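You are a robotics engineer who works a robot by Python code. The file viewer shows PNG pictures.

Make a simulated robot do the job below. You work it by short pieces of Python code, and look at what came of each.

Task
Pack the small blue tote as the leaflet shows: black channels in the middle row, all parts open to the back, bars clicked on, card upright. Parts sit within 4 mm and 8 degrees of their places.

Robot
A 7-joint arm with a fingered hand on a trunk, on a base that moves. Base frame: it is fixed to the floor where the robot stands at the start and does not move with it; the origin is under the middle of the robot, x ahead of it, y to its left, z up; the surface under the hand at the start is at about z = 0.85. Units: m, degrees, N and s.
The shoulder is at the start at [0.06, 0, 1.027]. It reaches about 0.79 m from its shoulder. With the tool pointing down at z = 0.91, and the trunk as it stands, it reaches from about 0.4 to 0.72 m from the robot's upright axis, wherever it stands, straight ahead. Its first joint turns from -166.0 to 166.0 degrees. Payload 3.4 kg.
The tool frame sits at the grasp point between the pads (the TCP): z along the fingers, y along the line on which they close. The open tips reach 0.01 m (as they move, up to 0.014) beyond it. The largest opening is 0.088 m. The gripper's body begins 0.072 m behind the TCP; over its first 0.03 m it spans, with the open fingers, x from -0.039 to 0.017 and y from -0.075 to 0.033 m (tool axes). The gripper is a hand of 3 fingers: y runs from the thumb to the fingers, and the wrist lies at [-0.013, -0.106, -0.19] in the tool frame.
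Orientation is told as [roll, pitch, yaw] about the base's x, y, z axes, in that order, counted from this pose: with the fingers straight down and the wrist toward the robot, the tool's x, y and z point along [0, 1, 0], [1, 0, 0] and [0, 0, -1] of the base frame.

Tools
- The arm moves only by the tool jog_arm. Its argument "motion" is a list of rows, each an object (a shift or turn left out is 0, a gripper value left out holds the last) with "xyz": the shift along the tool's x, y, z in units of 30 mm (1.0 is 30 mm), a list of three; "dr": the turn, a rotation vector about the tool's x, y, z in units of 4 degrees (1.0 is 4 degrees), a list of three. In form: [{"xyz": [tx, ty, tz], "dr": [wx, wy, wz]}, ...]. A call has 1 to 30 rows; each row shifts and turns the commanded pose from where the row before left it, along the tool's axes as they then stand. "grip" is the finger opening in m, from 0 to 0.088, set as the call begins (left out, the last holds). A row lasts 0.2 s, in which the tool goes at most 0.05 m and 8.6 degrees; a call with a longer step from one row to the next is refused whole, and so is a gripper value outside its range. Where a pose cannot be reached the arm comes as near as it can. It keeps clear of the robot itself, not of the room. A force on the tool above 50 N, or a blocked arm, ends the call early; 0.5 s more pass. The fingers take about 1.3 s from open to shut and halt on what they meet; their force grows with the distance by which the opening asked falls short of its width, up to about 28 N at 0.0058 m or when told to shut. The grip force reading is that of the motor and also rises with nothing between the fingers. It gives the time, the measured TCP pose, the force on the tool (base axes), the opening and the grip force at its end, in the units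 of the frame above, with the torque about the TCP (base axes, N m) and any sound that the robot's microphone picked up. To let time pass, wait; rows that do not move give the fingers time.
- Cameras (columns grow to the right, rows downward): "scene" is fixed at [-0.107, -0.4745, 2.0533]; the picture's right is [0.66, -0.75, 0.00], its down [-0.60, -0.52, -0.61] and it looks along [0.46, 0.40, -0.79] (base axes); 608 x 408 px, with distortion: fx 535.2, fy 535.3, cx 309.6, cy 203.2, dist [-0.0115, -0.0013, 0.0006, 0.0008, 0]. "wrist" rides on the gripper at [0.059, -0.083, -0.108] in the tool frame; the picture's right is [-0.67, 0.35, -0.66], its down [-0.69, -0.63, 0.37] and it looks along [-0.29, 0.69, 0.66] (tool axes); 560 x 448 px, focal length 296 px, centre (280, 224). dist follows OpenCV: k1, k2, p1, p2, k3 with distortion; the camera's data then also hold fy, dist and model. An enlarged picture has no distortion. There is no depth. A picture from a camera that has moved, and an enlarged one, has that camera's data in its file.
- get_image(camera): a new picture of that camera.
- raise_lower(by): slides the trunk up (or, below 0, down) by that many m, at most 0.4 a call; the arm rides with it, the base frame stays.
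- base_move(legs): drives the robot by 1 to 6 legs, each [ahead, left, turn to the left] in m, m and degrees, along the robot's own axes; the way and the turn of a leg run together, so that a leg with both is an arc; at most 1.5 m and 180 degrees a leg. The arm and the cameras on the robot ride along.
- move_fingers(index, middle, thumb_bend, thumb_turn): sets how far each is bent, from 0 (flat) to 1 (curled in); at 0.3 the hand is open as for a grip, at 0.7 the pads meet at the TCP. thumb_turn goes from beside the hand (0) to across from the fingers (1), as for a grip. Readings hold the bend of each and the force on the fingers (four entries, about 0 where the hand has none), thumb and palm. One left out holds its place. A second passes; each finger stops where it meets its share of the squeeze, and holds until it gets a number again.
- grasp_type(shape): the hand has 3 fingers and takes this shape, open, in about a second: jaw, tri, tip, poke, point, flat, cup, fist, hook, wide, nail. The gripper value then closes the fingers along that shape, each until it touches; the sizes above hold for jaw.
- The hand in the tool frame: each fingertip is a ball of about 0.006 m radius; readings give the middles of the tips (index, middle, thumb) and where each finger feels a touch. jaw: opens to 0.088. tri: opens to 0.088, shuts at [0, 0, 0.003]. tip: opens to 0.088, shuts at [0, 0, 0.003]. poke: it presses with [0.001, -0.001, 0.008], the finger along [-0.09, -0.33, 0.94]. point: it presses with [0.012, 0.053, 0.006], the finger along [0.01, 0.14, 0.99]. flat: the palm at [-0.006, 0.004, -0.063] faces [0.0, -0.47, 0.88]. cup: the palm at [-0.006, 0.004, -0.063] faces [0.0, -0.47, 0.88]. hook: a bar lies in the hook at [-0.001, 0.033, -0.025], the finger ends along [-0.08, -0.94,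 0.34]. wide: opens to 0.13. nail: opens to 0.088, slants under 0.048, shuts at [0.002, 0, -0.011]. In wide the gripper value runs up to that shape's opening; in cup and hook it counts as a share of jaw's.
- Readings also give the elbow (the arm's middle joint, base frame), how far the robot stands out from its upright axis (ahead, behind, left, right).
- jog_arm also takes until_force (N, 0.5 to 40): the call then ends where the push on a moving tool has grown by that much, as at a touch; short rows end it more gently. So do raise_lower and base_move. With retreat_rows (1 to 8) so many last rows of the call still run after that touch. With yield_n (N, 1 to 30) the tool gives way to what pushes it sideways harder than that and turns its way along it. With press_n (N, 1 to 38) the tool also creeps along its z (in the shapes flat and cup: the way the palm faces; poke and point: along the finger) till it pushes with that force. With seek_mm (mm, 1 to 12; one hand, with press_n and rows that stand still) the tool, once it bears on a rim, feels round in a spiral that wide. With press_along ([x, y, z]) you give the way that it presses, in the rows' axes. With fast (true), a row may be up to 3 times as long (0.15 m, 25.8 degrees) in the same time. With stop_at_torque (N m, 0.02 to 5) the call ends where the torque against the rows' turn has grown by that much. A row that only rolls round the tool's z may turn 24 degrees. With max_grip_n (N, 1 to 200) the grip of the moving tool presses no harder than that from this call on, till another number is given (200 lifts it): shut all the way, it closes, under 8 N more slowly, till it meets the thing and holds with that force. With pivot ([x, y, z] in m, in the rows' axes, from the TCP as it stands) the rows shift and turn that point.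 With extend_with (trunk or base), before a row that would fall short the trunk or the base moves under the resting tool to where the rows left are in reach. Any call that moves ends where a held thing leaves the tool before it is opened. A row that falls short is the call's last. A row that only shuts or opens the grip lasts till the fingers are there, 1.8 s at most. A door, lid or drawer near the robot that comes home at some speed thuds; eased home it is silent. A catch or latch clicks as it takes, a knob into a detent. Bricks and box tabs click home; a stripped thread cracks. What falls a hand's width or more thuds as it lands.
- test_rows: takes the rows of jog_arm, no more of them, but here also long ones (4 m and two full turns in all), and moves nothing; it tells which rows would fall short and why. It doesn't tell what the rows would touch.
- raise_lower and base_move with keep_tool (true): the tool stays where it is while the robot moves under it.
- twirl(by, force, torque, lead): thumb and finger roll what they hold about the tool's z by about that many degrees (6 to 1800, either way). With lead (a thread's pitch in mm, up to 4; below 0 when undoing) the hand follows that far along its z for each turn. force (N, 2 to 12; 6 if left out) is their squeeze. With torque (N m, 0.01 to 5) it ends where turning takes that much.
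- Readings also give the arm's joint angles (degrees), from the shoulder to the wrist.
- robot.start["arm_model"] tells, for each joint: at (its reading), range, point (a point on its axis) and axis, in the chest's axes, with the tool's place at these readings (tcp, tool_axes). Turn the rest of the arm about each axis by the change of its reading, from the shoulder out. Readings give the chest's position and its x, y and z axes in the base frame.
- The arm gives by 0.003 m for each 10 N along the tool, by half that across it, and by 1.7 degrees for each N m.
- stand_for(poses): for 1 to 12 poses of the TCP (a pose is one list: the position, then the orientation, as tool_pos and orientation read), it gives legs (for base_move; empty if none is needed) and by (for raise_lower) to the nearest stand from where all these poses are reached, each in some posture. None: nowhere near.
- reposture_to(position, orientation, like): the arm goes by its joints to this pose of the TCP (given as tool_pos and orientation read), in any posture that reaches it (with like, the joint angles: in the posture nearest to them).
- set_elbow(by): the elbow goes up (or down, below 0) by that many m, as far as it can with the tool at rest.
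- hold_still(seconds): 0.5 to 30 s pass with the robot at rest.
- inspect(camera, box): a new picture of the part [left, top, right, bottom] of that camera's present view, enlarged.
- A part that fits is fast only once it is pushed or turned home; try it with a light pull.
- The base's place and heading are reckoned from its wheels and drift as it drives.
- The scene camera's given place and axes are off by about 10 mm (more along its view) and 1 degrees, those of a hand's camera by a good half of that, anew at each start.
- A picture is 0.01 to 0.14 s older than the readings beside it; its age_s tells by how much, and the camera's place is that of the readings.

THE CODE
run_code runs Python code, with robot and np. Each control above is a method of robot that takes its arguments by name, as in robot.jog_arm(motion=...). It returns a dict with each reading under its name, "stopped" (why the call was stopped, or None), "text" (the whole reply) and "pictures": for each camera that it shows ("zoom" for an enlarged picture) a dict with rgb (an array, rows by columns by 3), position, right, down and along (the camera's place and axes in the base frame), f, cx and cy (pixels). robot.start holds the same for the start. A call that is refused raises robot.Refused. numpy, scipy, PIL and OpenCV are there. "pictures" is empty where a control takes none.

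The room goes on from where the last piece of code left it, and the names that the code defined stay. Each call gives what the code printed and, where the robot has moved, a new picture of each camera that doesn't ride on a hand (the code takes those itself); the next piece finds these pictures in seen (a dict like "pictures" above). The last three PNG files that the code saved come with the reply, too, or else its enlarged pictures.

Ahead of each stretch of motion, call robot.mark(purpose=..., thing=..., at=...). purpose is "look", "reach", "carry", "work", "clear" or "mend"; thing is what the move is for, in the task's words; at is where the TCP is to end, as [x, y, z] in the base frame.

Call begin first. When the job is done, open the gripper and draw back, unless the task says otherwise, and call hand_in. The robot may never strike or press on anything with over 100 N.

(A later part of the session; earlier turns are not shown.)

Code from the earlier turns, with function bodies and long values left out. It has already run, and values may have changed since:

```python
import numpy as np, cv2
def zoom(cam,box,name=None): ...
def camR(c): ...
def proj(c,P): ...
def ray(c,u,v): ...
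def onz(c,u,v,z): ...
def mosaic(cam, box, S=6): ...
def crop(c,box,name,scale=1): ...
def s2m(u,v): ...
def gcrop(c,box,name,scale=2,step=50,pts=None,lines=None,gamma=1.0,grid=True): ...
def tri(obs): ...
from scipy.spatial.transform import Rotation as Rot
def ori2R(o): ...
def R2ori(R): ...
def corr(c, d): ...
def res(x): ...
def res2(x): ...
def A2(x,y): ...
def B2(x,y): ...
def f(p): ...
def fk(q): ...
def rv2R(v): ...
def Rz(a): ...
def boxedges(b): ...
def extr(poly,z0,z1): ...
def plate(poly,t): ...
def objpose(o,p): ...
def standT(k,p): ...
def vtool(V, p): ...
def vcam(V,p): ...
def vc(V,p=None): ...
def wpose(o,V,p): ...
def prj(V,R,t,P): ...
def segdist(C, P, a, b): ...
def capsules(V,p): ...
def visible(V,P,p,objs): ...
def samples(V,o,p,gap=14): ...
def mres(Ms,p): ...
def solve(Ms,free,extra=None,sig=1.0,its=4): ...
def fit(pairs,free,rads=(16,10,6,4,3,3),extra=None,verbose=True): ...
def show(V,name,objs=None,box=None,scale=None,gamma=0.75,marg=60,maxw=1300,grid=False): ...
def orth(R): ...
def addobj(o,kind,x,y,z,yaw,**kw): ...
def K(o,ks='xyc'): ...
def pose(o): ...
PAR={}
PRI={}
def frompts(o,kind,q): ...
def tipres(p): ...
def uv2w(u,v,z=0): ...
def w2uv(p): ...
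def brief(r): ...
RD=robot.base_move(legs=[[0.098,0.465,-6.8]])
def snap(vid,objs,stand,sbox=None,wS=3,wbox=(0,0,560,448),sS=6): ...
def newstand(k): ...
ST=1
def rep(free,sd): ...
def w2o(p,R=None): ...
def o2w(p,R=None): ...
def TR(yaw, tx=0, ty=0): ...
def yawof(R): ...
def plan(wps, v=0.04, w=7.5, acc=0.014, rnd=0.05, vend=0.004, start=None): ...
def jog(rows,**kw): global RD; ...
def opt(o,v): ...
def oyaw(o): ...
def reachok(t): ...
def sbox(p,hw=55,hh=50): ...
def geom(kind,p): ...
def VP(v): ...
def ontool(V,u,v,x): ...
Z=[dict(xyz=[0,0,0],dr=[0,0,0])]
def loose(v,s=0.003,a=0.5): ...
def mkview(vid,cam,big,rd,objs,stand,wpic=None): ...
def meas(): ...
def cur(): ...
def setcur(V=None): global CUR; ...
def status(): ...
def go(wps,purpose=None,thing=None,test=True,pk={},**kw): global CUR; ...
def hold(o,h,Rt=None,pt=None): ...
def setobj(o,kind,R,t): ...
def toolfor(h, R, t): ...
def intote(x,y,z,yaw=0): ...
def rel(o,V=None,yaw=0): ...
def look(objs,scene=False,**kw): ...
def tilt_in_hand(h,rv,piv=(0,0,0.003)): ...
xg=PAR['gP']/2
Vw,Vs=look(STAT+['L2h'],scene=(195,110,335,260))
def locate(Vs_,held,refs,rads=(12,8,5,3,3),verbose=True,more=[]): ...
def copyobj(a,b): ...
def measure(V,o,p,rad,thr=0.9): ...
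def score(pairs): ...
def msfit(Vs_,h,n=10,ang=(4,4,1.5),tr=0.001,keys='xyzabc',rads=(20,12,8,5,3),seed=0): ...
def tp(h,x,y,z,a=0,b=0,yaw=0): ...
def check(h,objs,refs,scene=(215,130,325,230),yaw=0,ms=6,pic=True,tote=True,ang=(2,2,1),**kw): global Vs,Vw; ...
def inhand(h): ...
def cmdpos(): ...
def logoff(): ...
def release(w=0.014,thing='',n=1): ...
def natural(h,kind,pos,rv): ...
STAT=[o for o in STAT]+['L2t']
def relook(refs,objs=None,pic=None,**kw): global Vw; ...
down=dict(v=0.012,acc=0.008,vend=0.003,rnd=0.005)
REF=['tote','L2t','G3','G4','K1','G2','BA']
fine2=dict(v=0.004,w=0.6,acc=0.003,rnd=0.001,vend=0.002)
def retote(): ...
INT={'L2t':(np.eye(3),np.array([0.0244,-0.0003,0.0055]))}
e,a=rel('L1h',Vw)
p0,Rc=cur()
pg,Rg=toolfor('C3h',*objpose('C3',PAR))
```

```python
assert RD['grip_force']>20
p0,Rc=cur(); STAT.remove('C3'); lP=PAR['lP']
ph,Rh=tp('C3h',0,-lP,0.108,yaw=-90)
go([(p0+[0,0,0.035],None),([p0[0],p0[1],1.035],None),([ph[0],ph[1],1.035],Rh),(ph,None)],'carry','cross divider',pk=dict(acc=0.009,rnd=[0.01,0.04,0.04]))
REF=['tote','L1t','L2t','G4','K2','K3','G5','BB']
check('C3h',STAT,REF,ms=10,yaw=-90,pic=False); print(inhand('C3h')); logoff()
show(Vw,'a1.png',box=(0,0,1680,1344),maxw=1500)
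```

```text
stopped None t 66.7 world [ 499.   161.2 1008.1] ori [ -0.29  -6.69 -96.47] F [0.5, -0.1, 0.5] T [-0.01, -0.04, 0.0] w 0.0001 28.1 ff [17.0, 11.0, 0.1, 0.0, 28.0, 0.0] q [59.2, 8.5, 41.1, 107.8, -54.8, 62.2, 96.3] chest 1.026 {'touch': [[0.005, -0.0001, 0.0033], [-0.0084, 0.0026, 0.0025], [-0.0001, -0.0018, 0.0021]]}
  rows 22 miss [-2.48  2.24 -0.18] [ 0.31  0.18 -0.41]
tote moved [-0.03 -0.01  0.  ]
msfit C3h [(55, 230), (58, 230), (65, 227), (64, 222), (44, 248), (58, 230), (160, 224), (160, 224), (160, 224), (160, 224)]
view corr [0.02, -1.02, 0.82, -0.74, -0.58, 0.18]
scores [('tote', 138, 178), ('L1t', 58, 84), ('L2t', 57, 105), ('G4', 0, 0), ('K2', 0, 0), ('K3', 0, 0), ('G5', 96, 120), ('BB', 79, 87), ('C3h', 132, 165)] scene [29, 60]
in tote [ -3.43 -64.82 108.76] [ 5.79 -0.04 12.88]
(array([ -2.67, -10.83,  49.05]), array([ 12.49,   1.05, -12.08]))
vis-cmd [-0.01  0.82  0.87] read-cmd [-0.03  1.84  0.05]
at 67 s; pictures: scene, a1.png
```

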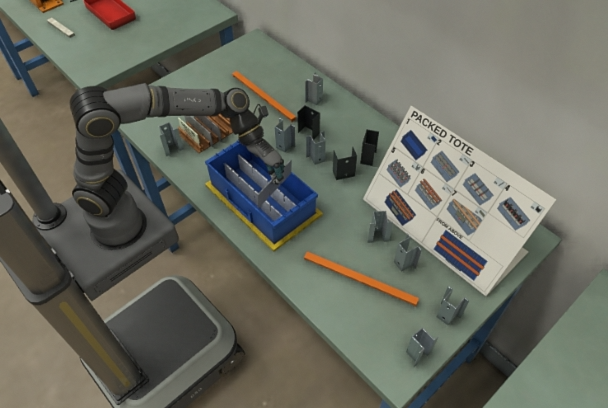

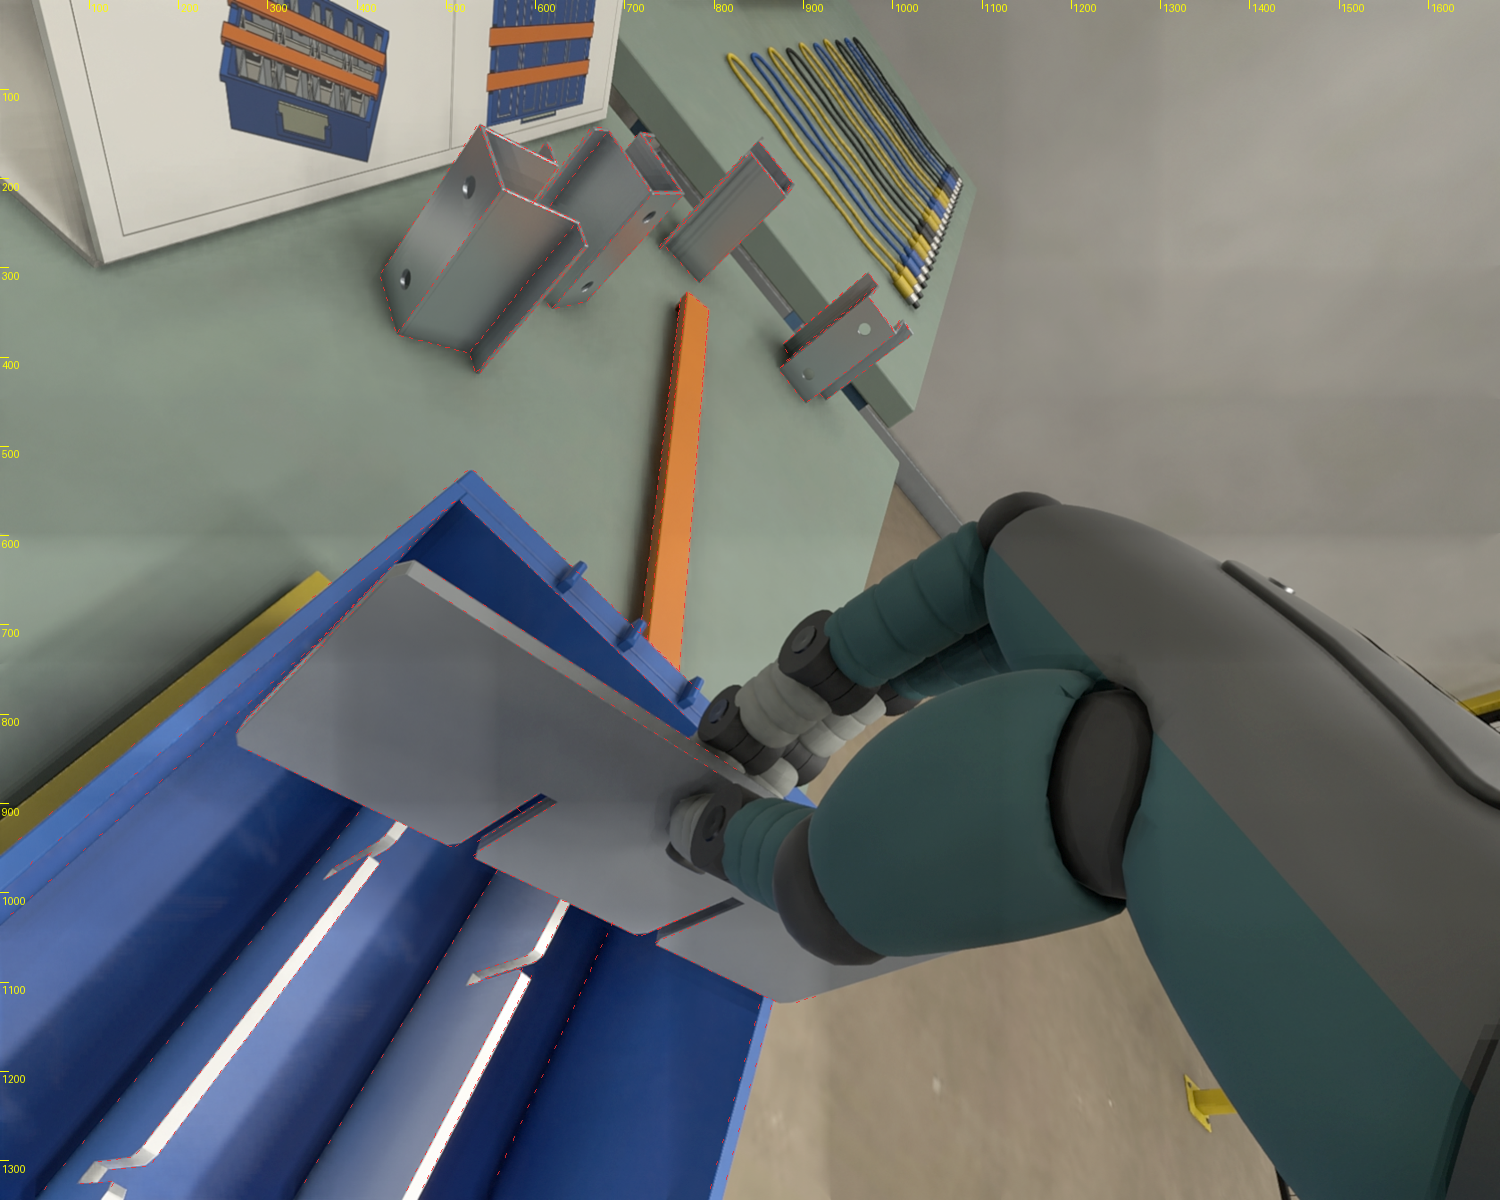

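```python
print(RD['fingertips'],RD['bend'])
msfit([Vw,Vs],'C3h',n=12,ang=(2,2,2),seed=3); print(inhand('C3h'),rel('C3h',Vw,-90))
sd=fit([(Vw,'C3h'),(Vs,'C3h')],K('C3h','xyzabc')+['cL','cH','cP','cw','cd'],rads=(5,3,3)); rep(['cL','cH','cP','cw','cd'],sd)
show(Vs,'a1.png',objs=['tote','C3h'],maxw=1200)
Vr=mkview('r1','scene',mosaic('scene',[160,90,260,160]),RD,STAT,ST); show(Vr,'a2.png',box=(0,0,600,420),maxw=1000)
gcrop(Vw,(600,650,1100,1100),'a3.png',2,gamma=0.6,grid=False)
```

```text
[[0.0054, 0.0041, 0.0021], [-0.0071, 0.0058, 0.0028], [-0.0013, -0.0051, 0.003]] [0.71, 0.7, 0.7, 1.0]
msfit C3h [(160, 224), (160, 224), (159, 223), (159, 223), (159, 223), (160, 224), (160, 224), (160, 224), (159, 223), (160, 224), (159, 223), (160, 224)]
(array([ -2.66, -10.81,  49.11]), array([ 12.5 ,   1.06, -12.08])) (array([ -3.42, -64.85, 108.7 ]), array([ 5.81, -0.06, 12.88]))
  v30 wrist C3h n 157 inl 154 med 0.25
  v30 scene C3h n 60 inl 60 med 0.13
{'cL': (143.0, 0.49), 'cH': (59.9, 0.43), 'cP': (48.89, 0.42), 'cw': (3.82, 0.32), 'cd': (29.0, 3.0)}
Traceback (most recent call last):
  File "code55", line 5, in <module>
    Vr=mkview('r1','scene',mosaic('scene',[160,90,260,160]),RD,STAT,ST); show(Vr,'a2.png',box=(0,0,600,420),maxw=1000)
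TypeError: 'NoneType' object is not subscriptable
at 67 s; pictures: a1.png
```

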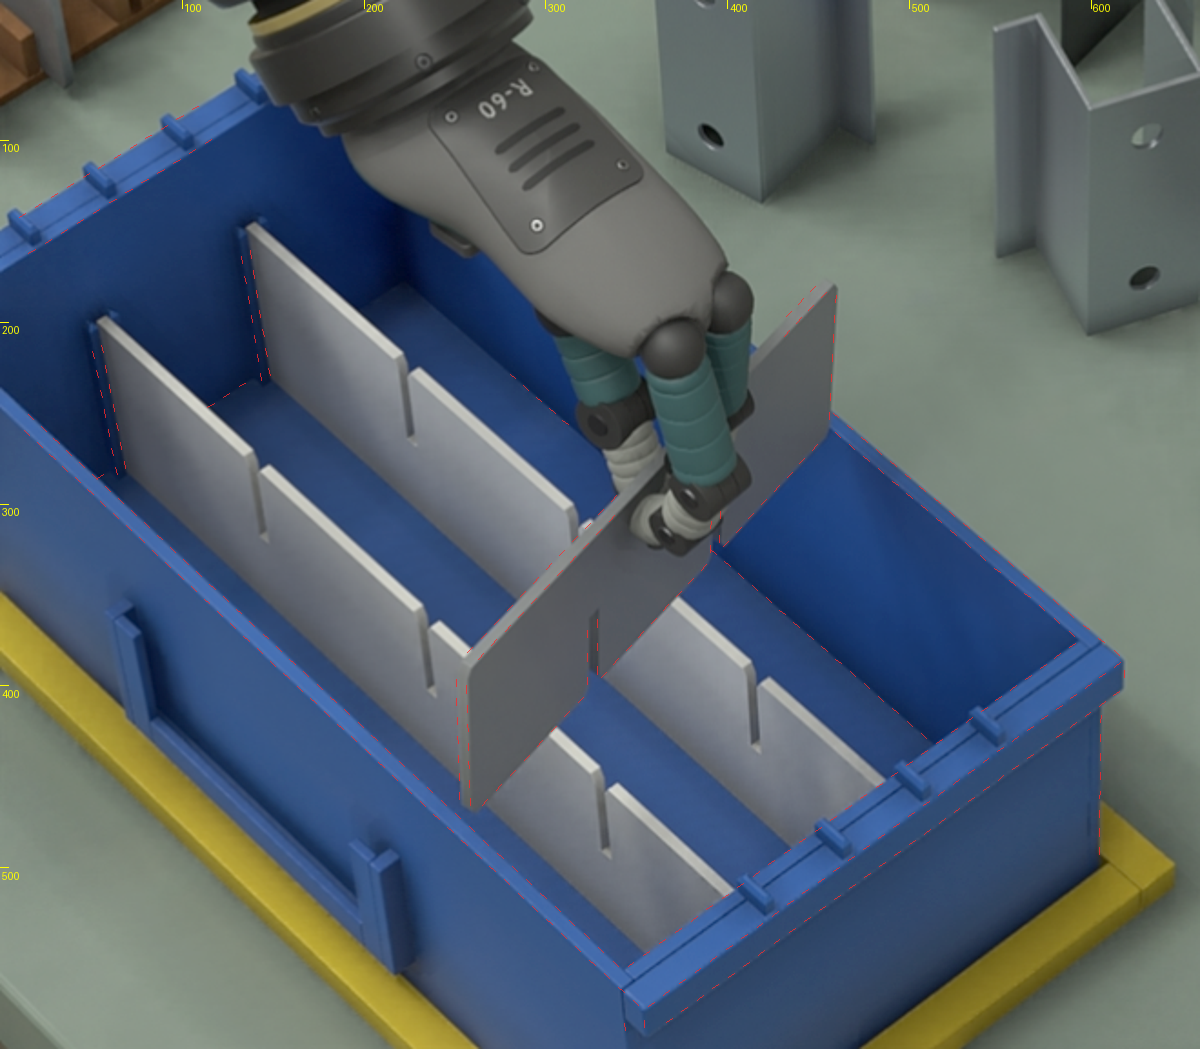

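```python
locate([Vw,Vs],'C3h',['tote','L1t','L2t','G5','BB'],rads=(4,3),verbose=False)
def inplate(h,pts):
    R,t=objpose(h,PAR); return ((np.array(pts)-t)@R*1000).round(1)
print(inplate('C3h',[(-0.011,0.017,-0.005),(0.009,0.013,-0.008),(0,-0.017,-0.01)]))
go([tp('C3h',0,-lP,0.104,yaw=-90+12),tp('C3h',0,-lP,0.093,yaw=-90+11),tp('C3h',0,-lP,0.078,yaw=-90+5)],'carry','cross divider',pk=dict(v=0.005,w=2.5,acc=0.004,rnd=0.002,vend=0.002),until_force=3)
REF=['tote','L1t','L2t','G5','G6','BB']
check('C3h',STAT,REF,ms=6,yaw=-90,pic=True); print(inhand('C3h'),RD['fingertips'])
```

```text
view corr [0.01, -1.12, 0.75, -0.78, -0.42, 0.31]
[[ 13.5 -11.5  60.1]
 [ 13.2   9.   62.4]
 [-17.8   6.4  58.3]]
stopped None t 69.0 world [502.2 158.9 978.8] ori [   0.48  -11.51 -104.06] F [0.1, 0.1, 0.0] T [-0.02, -0.01, -0.03] w 0.0001 27.9 ff [18.6, 8.0, 0.0, 0.0, 26.7, 0.0] q [56.7, 16.6, 43.8, 108.4, -65.9, 70.4, 113.6] chest 1.0258 {'touch': [[0.0057, 0.0013, 0.0036], [-0.0073, -0.0002, 0.0016], [0.0015, -0.0022, 0.0026]]}
  rows 9 miss [ 0.02 -1.5  -1.24] [-0.09 -0.17  0.28]
tote moved [0.   0.   0.01]
msfit C3h [(45, 240), (80, 254), (42, 229), (39, 237), (139, 253), (205, 257)]
view corr [-0.74, -0.09, 0.71, -1.65, 0.54, -0.01]
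scores [('tote', 109, 147), ('L1t', 48, 80), ('L2t', 68, 103), ('G5', 114, 141), ('G6', 64, 80), ('BB', 71, 82), ('C3h', 138, 181)] scene [69, 76]
in tote [ -0.06 -71.28  77.51] [ -1.75   0.65 -11.98]
(array([-2.51, -9.74, 50.91]), array([ 9.82, -1.55,  5.16])) [[0.0056, 0.0035, 0.0039], [-0.0081, 0.0036, 0.0033], [0.0019, -0.0051, 0.0015]]
at 69 s; pictures: scene, a1.png
```

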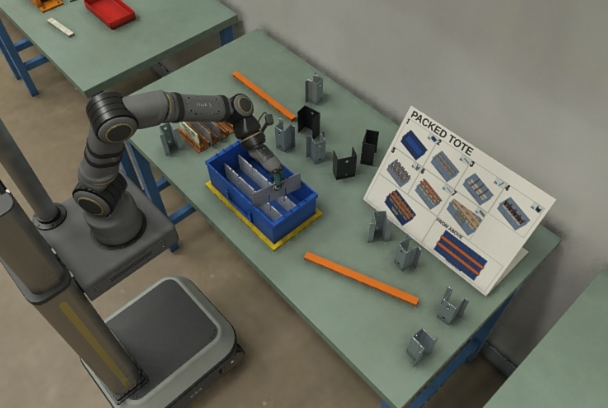

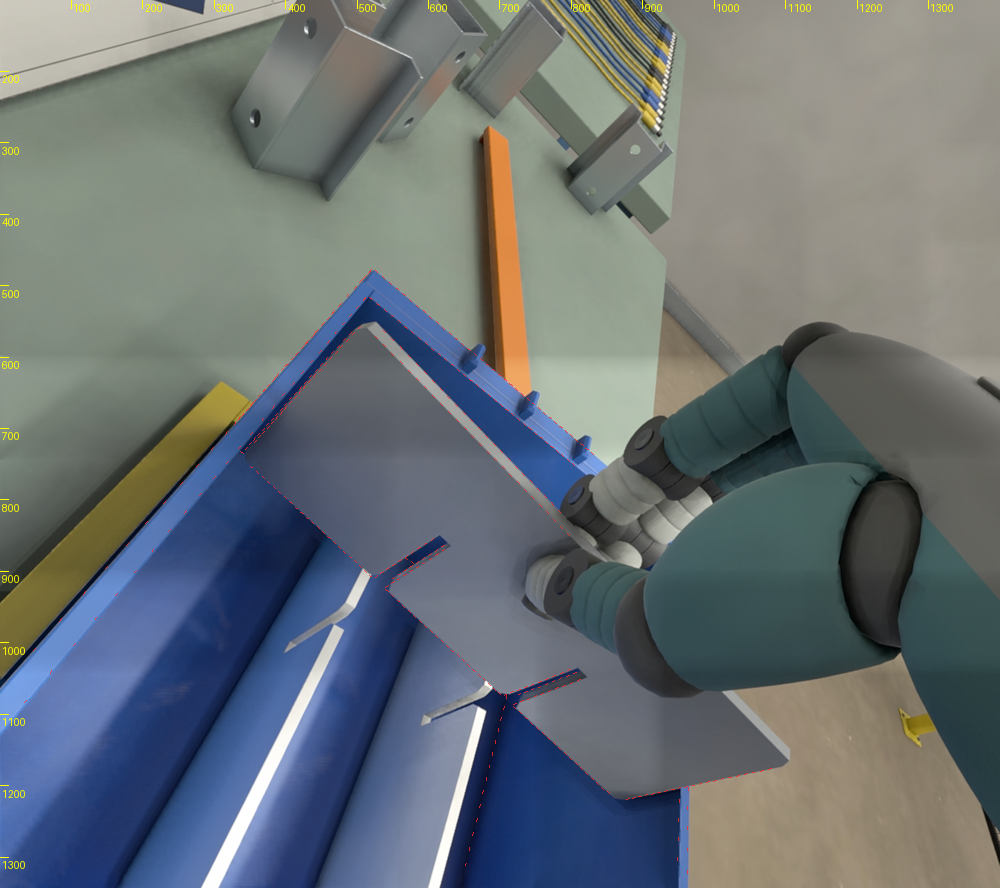

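```python
robot.mark(purpose='mend',thing='cross divider',at=[round(float(a),4) for a in w2o(cur()[0])])
jog(Z*3,grip=0.0,max_grip_n=12); print(RD['fingertips'])
check('C3h',STAT,REF,ms=12,yaw=-90,pic=True,ang=(3,2,5)); print(inhand('C3h'),RD['fingertips'])
```

```text
stopped None t 70.1 world [502.2 159.  978.7] ori [   0.47  -11.49 -104.01] F [-0.7, -0.1, -0.1] T [0.01, 0.01, 0.0] w 0.0001 12.6 ff [9.0, 2.0, 0.0, 0.0, 10.2, 0.1] q [56.7, 16.6, 43.8, 108.4, -65.9, 70.4, 113.5] chest 1.0258 {'mean force': [-0.01, 0.13, -0.21], 'touch': [[0.0015, 0.0012, 0.003], [-0.0073, 0.0004, 0.0016], [0.0012, -0.0028, 0.003]]}
[[0.0011, 0.0051, 0.0024], [-0.0091, 0.0026, 0.0016], [0.0023, -0.0055, 0.0019]]
tote moved [0. 0. 0.]
msfit C3h [(86, 270), (101, 271), (33, 273), (34, 245), (57, 263), (24, 263), (80, 262), (223, 275), (223, 275), (223, 275), (223, 275), (223, 275)]
view corr [-0.72, -0.03, 0.72, -1.48, 0.79, 0.05]
scores [('tote', 101, 147), ('L1t', 46, 80), ('L2t', 75, 113), ('G5', 114, 141), ('G6', 64, 80), ('BB', 71, 82), ('C3h', 153, 184)] scene [73, 91]
in tote [ -1.37 -72.79  77.52] [ -4.75   0.99 -27.11]
(array([-3.62, -7.93, 51.16]), array([ 6.62, -3.2 , 20.25])) [[0.0011, 0.0051, 0.0024], [-0.0091, 0.0026, 0.0016], [0.0023, -0.0055, 0.0019]]
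at 70 s; pictures: scene, a1.png
```

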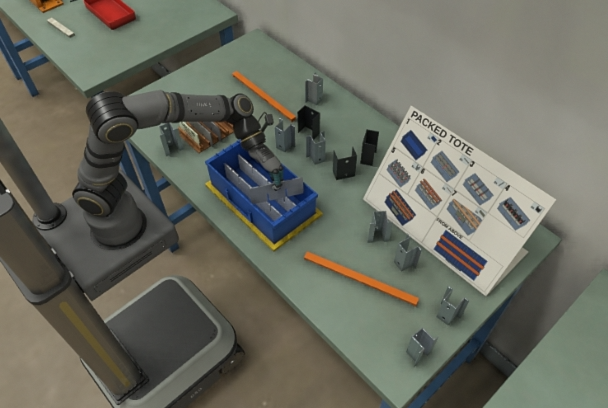

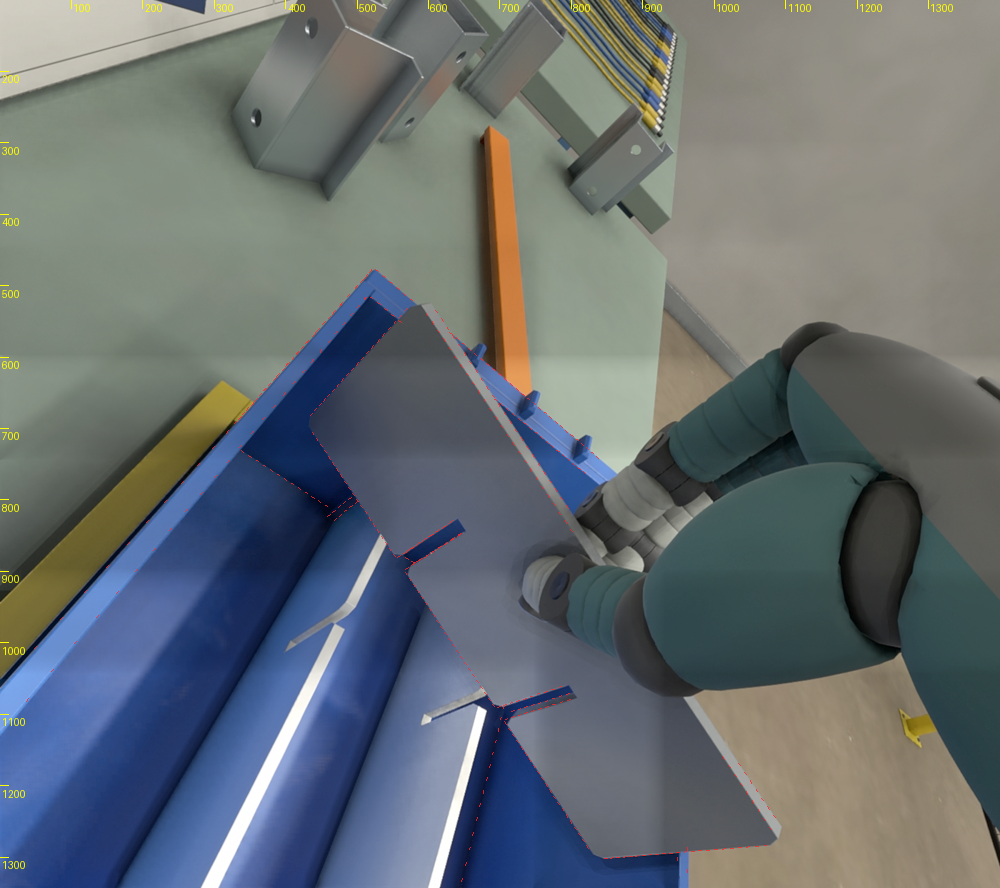

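```python
RD=robot.hold_still(seconds=1.0); status(); print(RD['fingertips'],RD['bend'])
check('C3h',STAT,REF,ms=8,yaw=-90,pic=False,ang=(2,2,4)); print(inhand('C3h'))
show(Vs,'a1.png',objs=['C3h'],maxw=700)
```

```text
stopped None t 71.1 world [502.2 159.  978.7] ori [   0.47  -11.49 -104.  ] F [-0.1, -0.3, 0.3] T [-0.03, -0.01, -0.02] w 0.0001 11.9 ff [8.7, 2.5, 0.1, 0.1, 11.0, 0.0] q [56.7, 16.6, 43.8, 108.4, -65.9, 70.4, 113.5] chest 1.0258 {'mean force': [0.11, -0.14, 0.05], 'touch': [[0.0021, 0.0016, 0.0032], [-0.0081, -0.0002, 0.0022], [0.0001, -0.0015, 0.0024]]}
[[0.0022, 0.0049, 0.0024], [-0.0091, 0.0026, 0.0016], [0.001, -0.0057, 0.0022]] [0.7, 0.71, 0.7, 1.0]
tote moved [0. 0. 0.]
msfit C3h [(158, 273), (166, 273), (207, 273), (207, 273), (207, 273), (207, 273), (207, 273), (207, 273)]
view corr [-0.73, -0.03, 0.68, -1.47, 0.77, 0.04]
scores [('tote', 109, 152), ('L1t', 50, 82), ('L2t', 73, 111), ('G5', 114, 141), ('G6', 63, 80), ('BB', 71, 82), ('C3h', 141, 185)] scene [67, 88]
in tote [ -1.8  -73.3   77.49] [ -5.14   1.13 -20.61]
(array([-3.98, -7.39, 51.26]), array([ 6.31, -2.67, 13.78]))
at 71 s; pictures: scene, a1.png
```

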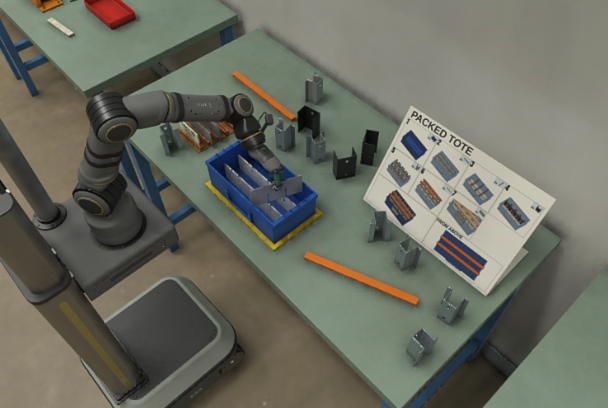

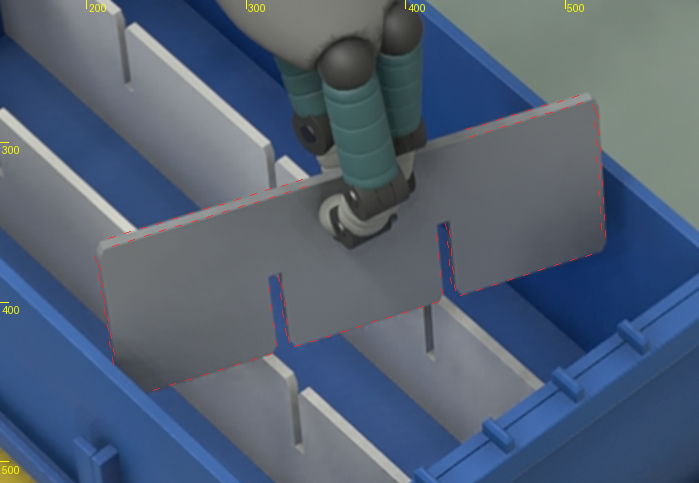

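```python
for i in range(4):
    RD=robot.hold_still(seconds=0.5)
    V,=look(STAT+['C3h'],wS=2,wbox=(70,150,350,374))
    for k in range(6): PAR[V['id']+'.%d'%k]=PAR[Vw['id']+'.%d'%k]
    msfit([V],'C3h',n=10,ang=(1.5,1,5))
    print(RD['time_s'],inhand('C3h'),RD['fingertips'],RD['finger forces'])
show(V,'a1.png',objs=['C3h'],maxw=600)
```

```text
msfit C3h [(72, 96), (72, 96), (72, 96), (72, 96), (72, 96), (72, 96), (72, 96), (72, 96), (72, 96), (72, 96)]
71.6 (array([-3.33, -7.7 , 49.76]), array([ 5.42, -2.31, 11.47])) [[0.0018, 0.0031, 0.0031], [-0.0091, 0.0026, 0.0016], [0.0001, -0.0056, 0.0023]] [8.8, 2.6, 0.1, 0.0, 10.9, 0.0]
msfit C3h [(72, 96), (72, 96), (72, 96), (71, 96), (72, 96), (72, 96), (72, 96), (72, 96), (72, 96), (72, 96)]
72.1 (array([-4.08, -7.4 , 49.94]), array([ 5.33, -2.33, 10.24])) [[0.0005, 0.0036, 0.0022], [-0.0095, 0.0038, 0.002], [0.0001, -0.0056, 0.0023]] [9.5, 3.0, 0.0, 0.1, 11.5, 0.0]
msfit C3h [(77, 96), (77, 96), (77, 96), (77, 96), (77, 96), (77, 96), (77, 96), (77, 96), (77, 96), (77, 96)]
72.6 (array([-4.55, -7.01, 50.9 ]), array([ 5.63, -2.03,  7.75])) [[0.0005, 0.0036, 0.0022], [-0.0095, 0.0038, 0.002], [-0.0012, -0.0065, 0.0022]] [9.1, 3.0, 0.1, 0.0, 11.1, 0.1]
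msfit C3h [(76, 97), (76, 97), (76, 97), (76, 97), (76, 97), (76, 97), (76, 97), (76, 97), (76, 97), (76, 97)]
73.1 (array([-3.89, -7.39, 50.57]), array([ 5.7 , -1.02,  5.45])) [[0.0005, 0.0036, 0.0022], [-0.0082, 0.0039, 0.0037], [-0.0012, -0.0065, 0.0022]] [9.1, 2.7, 0.1, 0.0, 11.2, 0.0]
at 73 s; pictures: scene, a1.png
```

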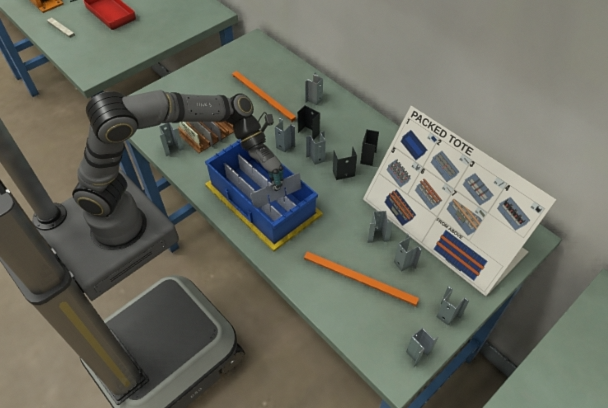

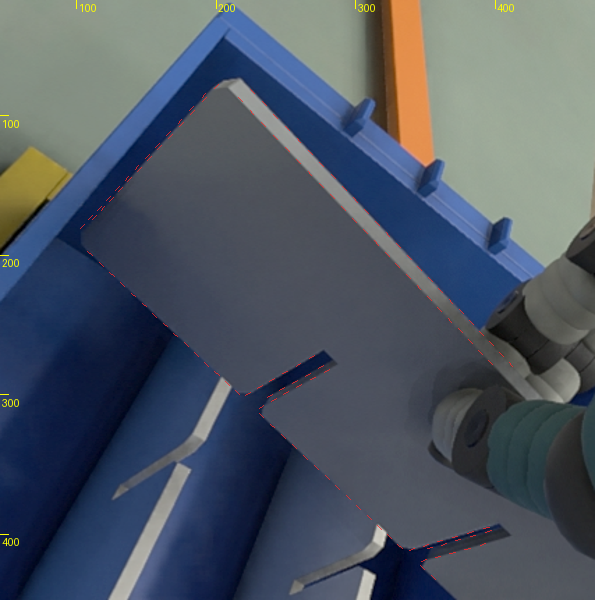

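```python
for i in range(2):
    RD=robot.hold_still(seconds=1.0)
    V,=look(STAT+['C3h'],wS=2,wbox=(70,150,350,374))
    for k in range(6): PAR[V['id']+'.%d'%k]=PAR[Vw['id']+'.%d'%k]
    msfit([V],'C3h',n=10,ang=(1.5,1,5))
    print(RD['time_s'],inhand('C3h'),RD['fingertips'],RD['finger forces'],rel('C3h',V,-90))
show(V,'a1.png',objs=['C3h'],maxw=600)
```

```text
msfit C3h [(79, 98), (79, 98), (79, 98), (60, 96), (79, 98), (79, 98), (79, 98), (79, 98), (79, 98), (79, 98)]
74.1 (array([-3.38, -7.94, 50.81]), array([7.  , 0.3 , 2.08])) [[0.0005, 0.0036, 0.0022], [-0.0091, 0.0051, 0.0036], [-0.0019, -0.0062, 0.0017]] [9.3, 2.6, 0.0, 0.0, 11.4, 0.0] (array([ -0.97, -72.71,  77.81]), array([-4.64, -0.69, -8.7 ]))
msfit C3h [(79, 98), (79, 98), (79, 98), (60, 96), (79, 98), (79, 98), (79, 98), (79, 98), (79, 98), (79, 98)]
75.1 (array([-3.36, -7.95, 50.8 ]), array([6.98, 0.33, 2.09])) [[0.0005, 0.0036, 0.0022], [-0.0091, 0.0051, 0.0036], [-0.0019, -0.0062, 0.0017]] [9.3, 2.6, 0.0, 0.0, 11.3, 0.0] (array([ -0.95, -72.69,  77.82]), array([-4.66, -0.73, -8.7 ]))
at 75 s; pictures: scene, a1.png
```

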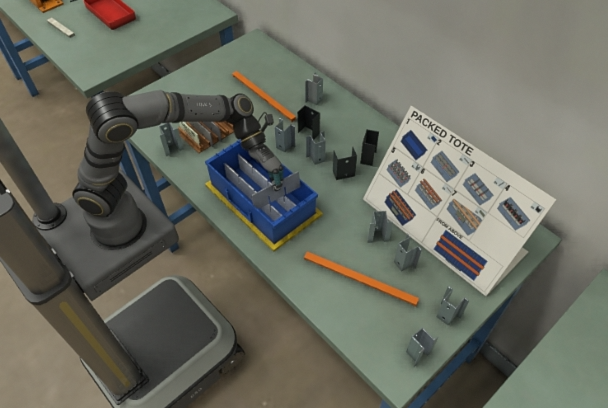

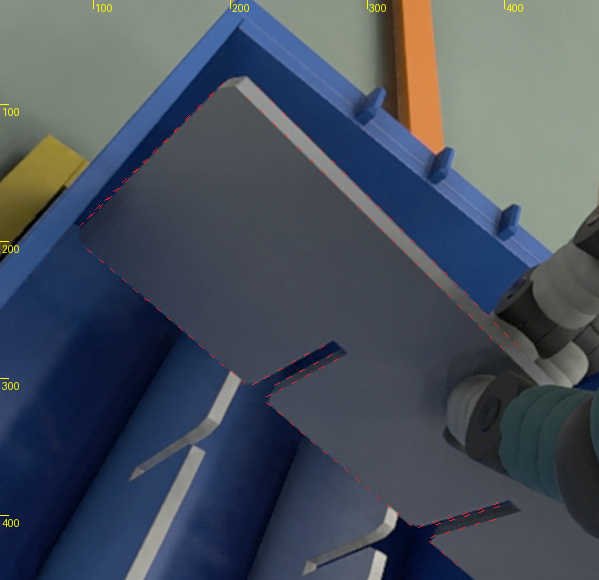

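```python
check('C3h',STAT,REF,ms=4,yaw=-90,pic=False)
go([tp('C3h',0,-lP,0.073,yaw=-90-2),tp('C3h',0,-lP,0.0675,yaw=-90-1)],'carry','cross divider',pk=dict(v=0.005,w=2.5,acc=0.004,rnd=0.002,vend=0.003))
check('C3h',STAT,REF,ms=10,yaw=-90,pic=True,ang=(2,2,4)); print(inhand('C3h'))
```

```text
tote moved [-0.01  0.    0.  ]
msfit C3h [(200, 246), (200, 246), (200, 246), (200, 246)]
view corr [-0.75, -0.12, 0.62, -1.68, 0.49, 0.18]
scores [('tote', 111, 151), ('L1t', 51, 82), ('L2t', 70, 105), ('G5', 114, 141), ('G6', 64, 80), ('BB', 70, 82), ('C3h', 134, 172)] scene [68, 74]
in tote [ -1.19 -72.95  77.45] [-4.47 -0.54 -8.84]
stopped None t 76.7 world [502.8 159.4 969.4] ori [ -0.38  -7.36 -96.32] F [-0.2, 0.2, 0.1] T [-0.03, -0.02, 0.0] w 0.0001 12.3 ff [7.9, 3.3, 0.1, 0.1, 11.1, 0.1] q [60.7, 14.0, 44.3, 111.0, -62.8, 61.2, 105.1] chest 1.0258 {'touch': [[0.0011, 0.0, 0.0031], [-0.0105, 0.0013, 0.0027], [-0.0017, -0.0024, 0.003]]}
  rows 6 miss [-0.42  0.27 -0.03] [-0.2   0.16 -0.29]
tote moved [-0.18 -0.03 -0.04]
msfit C3h [(135, 221), (136, 221), (136, 221), (186, 215), (100, 225), (134, 221), (186, 215), (185, 215), (185, 215), (183, 215)]
view corr [0.15, -0.17, 0.2, 0.07, -0.54, -0.03]
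scores [('tote', 133, 175), ('L1t', 53, 82), ('L2t', 72, 111), ('G5', 107, 133), ('G6', 62, 78), ('BB', 66, 77), ('C3h', 130, 155)] scene [55, 60]
in tote [ -0.9  -70.21  67.31] [-1.47  0.29  6.61]
(array([-4.38, -6.65, 51.65]), array([ 5.88,  0.4 , -5.65]))
at 77 s; pictures: scene, a1.png
```

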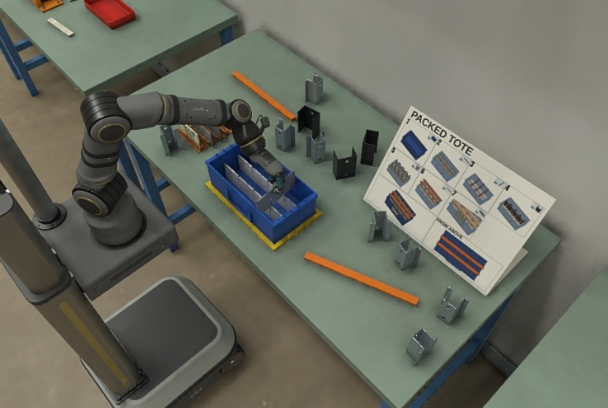

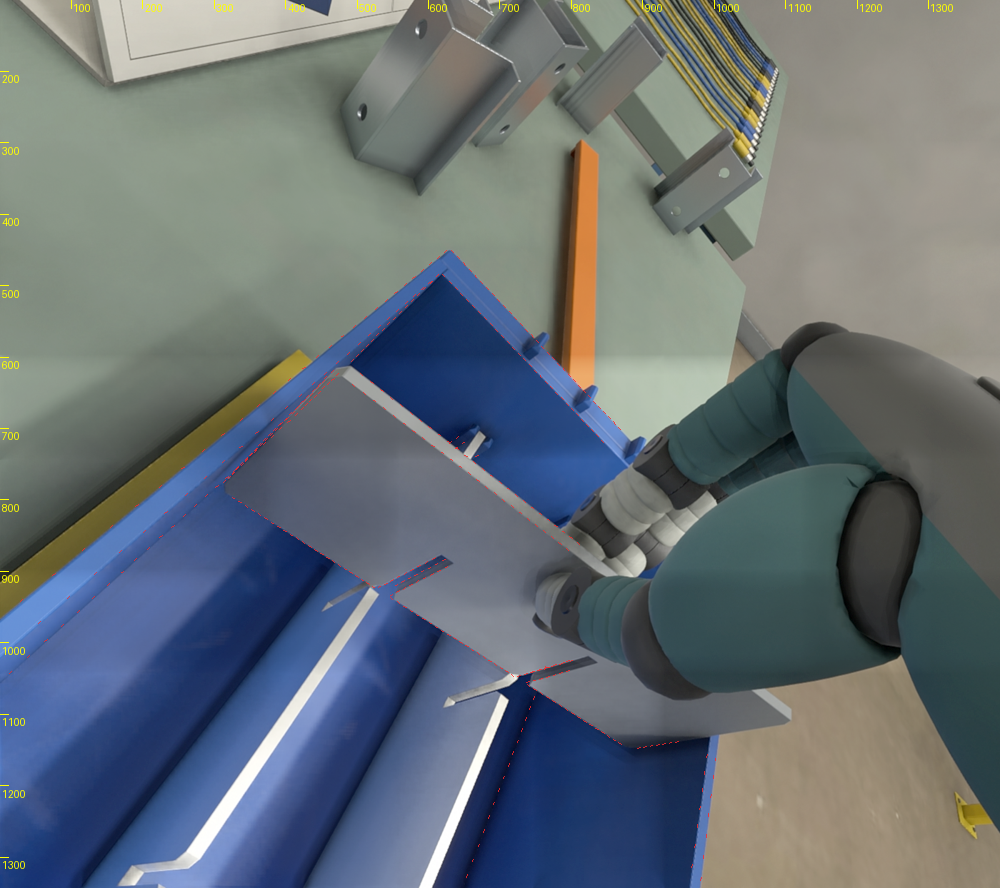

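```python
def fitin(os,keys='xy',V=None):
    Vs_=V or [Vw,Vs]
    for o in os:
        for k in keys: PRI[o+'.'+k]=(PAR[o+'.'+k],0.001 if k in 'xyz' else 0.02)
    fit([(v,o) for v in Vs_ for o in os],sum([K(o,keys) for o in os],[]),rads=(5,3,3),verbose=False)
    for o in os:
        R,t=objpose('tote',PAR); Ro,to=objpose(o,PAR); INT[o]=(R.T@Ro,R.T@(to-t)); print(o,(INT[o][1]*1000).round(2),np.degrees(Rot.from_matrix(INT[o][0]).as_rotvec()).round(2))
retote(); fitin(['L1t','L2t'],'xyz')
ys=(INT['L1t'][1][1]+INT['L2t'][1][1])/2-lP; print(ys,PAR['lH'])
go([tp('C3h',0.0001,ys,0.0672,yaw=-90-1),tp('C3h',0.0001,ys,0.055,yaw=-90-1)],'carry','cross divider',pk=dict(v=0.005,w=2.5,acc=0.004,rnd=0.001,vend=0.003),until_force=4)
check('C3h',STAT,REF,ms=10,yaw=-90,pic=True,ang=(2,2,4)); print(inhand('C3h'))
```

```text
L1t [-24.17  -0.31   5.7 ] [-0.  0. -0.]
L2t [24.67 -0.64  5.54] [-0.  0. -0.]
-0.06939687685041648 0.05911861976588316
stopped None t 78.6 world [505.3 157.1 957.5] ori [   0.02   -5.61 -103.95] F [0.4, 0.4, -0.4] T [-0.02, -0.02, -0.01] w 0.0001 11.9 ff [7.8, 3.5, 0.0, 0.0, 11.1, 0.0] q [57.6, 19.2, 42.4, 106.9, -62.2, 67.1, 110.6] chest 1.0258 {'touch': [[0.0016, 0.0002, 0.0031], [-0.0104, 0.0006, 0.0028], [-0.0021, -0.0032, 0.0033]]}
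  rows 7 miss [ 1.8  -1.02  0.26] [ 0.22 -0.2   0.03]
tote moved [0.01 0.   0.  ]
msfit C3h [(160, 178), (160, 178), (162, 178), (115, 174), (160, 178), (160, 178), (161, 178), (160, 178), (162, 178), (160, 178)]
view corr [-1.51, -0.39, -0.21, -0.06, 1.26, -1.24]
scores [('tote', 120, 157), ('L1t', 56, 77), ('L2t', 84, 108), ('G5', 89, 117), ('G6', 42, 50), ('BB', 74, 87), ('C3h', 108, 121)] scene [52, 57]
in tote [  0.5  -70.83  54.97] [-0.04 -0.   -0.6 ]
(array([-4.51, -6.37, 51.76]), array([ 5.6 ,  0.34, -6.08]))
at 79 s; pictures: scene, a1.png
```

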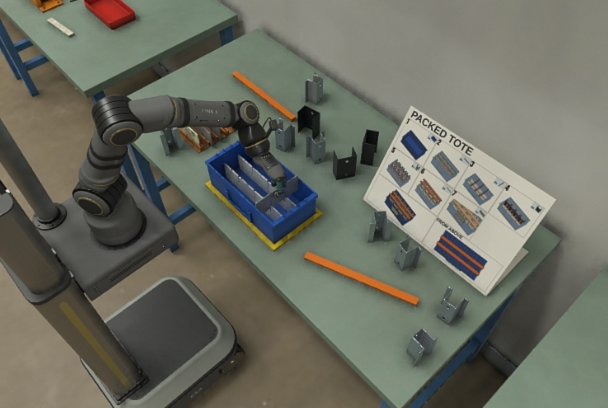

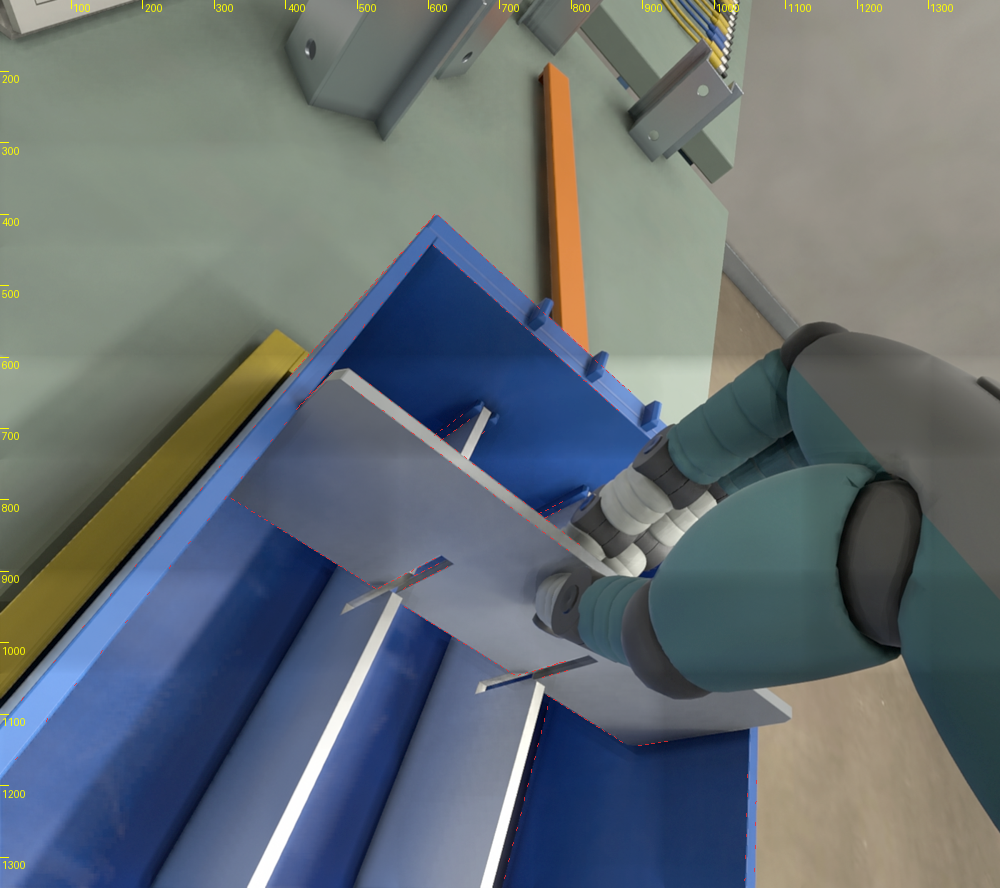

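```python
go([tp('C3h',0.0002,ys,0.047,yaw=-90),tp('C3h',0.0002,ys,0.038,yaw=-90)],'carry','cross divider',pk=dict(v=0.005,w=2.5,acc=0.004,rnd=0.001,vend=0.003),until_force=4)
check('C3h',STAT,REF,ms=6,yaw=-90,pic=False); print(inhand('C3h'))
e,a=rel('C3h',Vw,-90)
if not RD['stopped'] and abs(e[1]/1000-ys)<0.001 and abs(a[2])<2.5:
    go([tp('C3h',0.0002,ys,0.035,yaw=-90),tp('C3h',0.0002,ys,0.002,yaw=-90)],'carry','cross divider',pk=dict(v=0.005,w=2.5,acc=0.004,rnd=0.001,vend=0.002),until_force=5)
    check('C3h',STAT,REF,ms=6,yaw=-90,pic=False); print(inhand('C3h'))
show(Vw,'a1.png',objs=['tote','C3h'],box=(0,300,1400,1344),maxw=1000)
```

```text
stopped None t 80.0 world [504.3 159.4 940.7] ori [  -0.02   -5.6  -103.49] F [0.1, -0.5, -0.8] T [0.0, 0.03, 0.01] w 0.0001 11.9 ff [8.1, 3.3, 0.0, 0.0, 11.3, 0.0] q [56.6, 20.5, 41.5, 108.7, -64.2, 65.5, 113.3] chest 1.0258 {'touch': [[0.0006, -0.0009, 0.0026], [-0.0094, 0.0021, 0.0027], [-0.0018, -0.0026, 0.0029]]}
  rows 5 miss [0.63 1.23 0.33] [-0.01 -0.03 -0.07]
tote moved [0. 0. 0.]
msfit C3h [(126, 153), (126, 152), (126, 152), (86, 141), (126, 151), (126, 152)]
view corr [-0.69, -0.52, -0.12, -0.69, 0.5, -0.11]
scores [('tote', 117, 155), ('L1t', 46, 63), ('L2t', 91, 113), ('G5', 77, 103), ('G6', 30, 34), ('BB', 64, 77), ('C3h', 88, 106)] scene [40, 47]
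in tote [  0.26 -68.93  38.23] [-0.27 -0.08 -0.91]
(array([-4.29, -6.21, 51.76]), array([ 5.39,  0.38, -5.25]))
stopped stopped in row 9: the force on the tool changed by as much as was asked; the commanded pose now lies on the row's line, as far along as the tool got t 82.6 world [504.8 158.4 907.1] ori [  -0.39   -5.34 -102.5 ] F [-2.2, 0.1, 2.0] T [0.04, 0.02, -0.05] w 0.0001 11.8 ff [8.8, 4.0, 0.0, 0.0, 12.6, 0.1] q [56.3, 25.1, 41.2, 110.3, -69.2, 63.9, 117.8] chest 1.0269 {'touch': [[0.0067, 0.0006, 0.0029], [-0.0097, 0.0012, 0.0029], [-0.0013, -0.0032, 0.0036]], 'stopped in row 9': "the force on the tool changed by as much as was asked; the commanded pose now lies on the row's line, as far along as the tool got"}
  rows 9 miss [1.21 0.2  2.84] [0.09 0.23 0.04]
tote moved [ 1.12 -0.17  0.2 ]
msfit C3h [(70, 82), (65, 79), (62, 80), (48, 102), (68, 80), (65, 78)]
view corr [-1.1, 1.11, 0.51, 1.21, 1.32, -0.09]
scores [('tote', 82, 154), ('L1t', 27, 41), ('L2t', 6, 149), ('G5', 47, 79), ('G6', 22, 25), ('BB', 43, 52), ('C3h', 45, 57)] scene [25, 25]
in tote [  0.62 -69.66   4.3 ] [-0.38  0.01  0.29]
(array([-1.98, -4.81, 52.96]), array([ 4.9 ,  0.74, -5.69]))
at 83 s; pictures: scene, a1.png
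```

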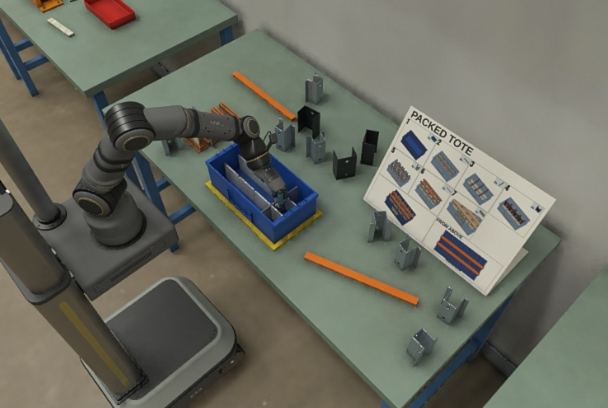

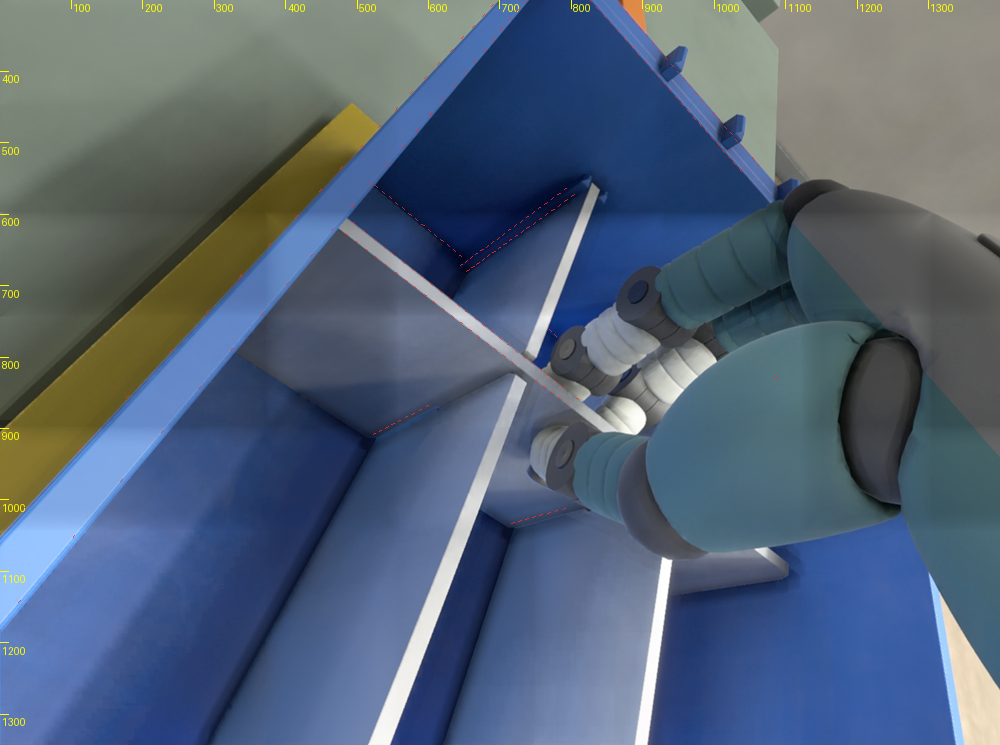

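```python
INT['C3t']=(Rz(-np.pi/2),np.array([0.0003,-0.0695,0.005])); addobj('C3t','cross',0,0,0,0); retote(); STAT.append('C3t')
release(0.012,'cross divider')
def fetch_cross(c,refs):
    global pg,Rg
    setcur(); p0,Rc=cur()
    natural(c+'h','cross',(-2.5,-7.3,50.0),(6.3,0,0))
    pg,Rg=toolfor(c+'h',*objpose(c,PAR))
    go([([p0[0],p0[1],1.0],None),([pg[0],pg[1],1.0],Rg),(pg+[0,0,0.03],None)],'reach','cross divider',pk=dict(rnd=0.04))
    relook(refs,pic=700)
    go([(pg+[0,0,0.016],Rg),(pg,None)],'reach','cross divider',pk=down)
    jog(Z,grip=0.0); print(RD['fingertips'])
fetch_cross('C2',['C2','C1','card','BA'])
```

```text
stopped None t 84.1 world [505.1 159.8 906.6] ori [  -0.36   -5.33 -102.43] F [-0.5, -0.3, -0.4] T [-0.02, 0.02, -0.03] w 0.0116 0.1 ff [0.0, 0.0, 0.1, 0.0, 0.1, 0.0] q [56.3, 25.0, 41.2, 110.5, -69.2, 63.9, 118.0] chest 1.027 {'mean force': [-0.15, 0.06, 0.59]}
stopped None t 88.9 world [598.1 551.4 936.2] ori [ 0.21 -6.32 -6.98] F [0.4, 0.3, -1.2] T [0.03, 0.01, 0.03] w 0.0121 0.0 ff [0.0, 0.0, 0.0, 0.0, 0.0, 0.0] q [32.6, 4.3, 59.2, 127.4, -66.6, 22.8, 82.7] chest 1.0273 {}
  rows 21 miss [-2.24 -0.21 -0.41] [ 0.19 -0.17  0.24]
view corr [-0.26, -0.5, 1.81, 0.31, 4.16, -0.15] [('C2', 55, 90), ('C1', 126, 150), ('card', 7, 57), ('BA', 97, 112)]
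stopped None t 90.4 world [601.1 551.4 905.4] ori [ 0.07 -6.32 -7.55] F [0.9, -0.7, 0.4] T [-0.01, -0.02, 0.01] w 0.0121 0.0 ff [0.0, 0.1, 0.0, 0.0, 0.1, 0.0] q [26.6, 12.5, 54.6, 128.2, -86.0, 26.6, 99.7] chest 1.0273 {}
  rows 5 miss [ 0.74 -0.26 -1.19] [ 0.05 -0.16 -0.35]
stopped None t 91.6 world [600.8 551.5 905.1] ori [ 0.06 -6.31 -7.51] F [-0.7, 0.1, 0.5] T [0.02, 0.01, 0.0] w 0.0001 12.2 ff [5.9, 4.0, 0.0, 0.1, 10.4, 0.0] q [26.6, 12.5, 54.6, 128.2, -86.1, 26.6, 99.8] chest 1.0272 {'mean force': [-0.02, 0.21, 0.25], 'touch': [[0.0055, 0.0005, 0.0017], [-0.0098, 0.0007, 0.0023], [0.0002, -0.0023, 0.0034]]}
[[0.0047, 0.0042, 0.0033], [-0.01, 0.0041, 0.0027], [-0.0005, -0.0054, 0.0023]]
at 92 s; pictures: scene, a1.png
```

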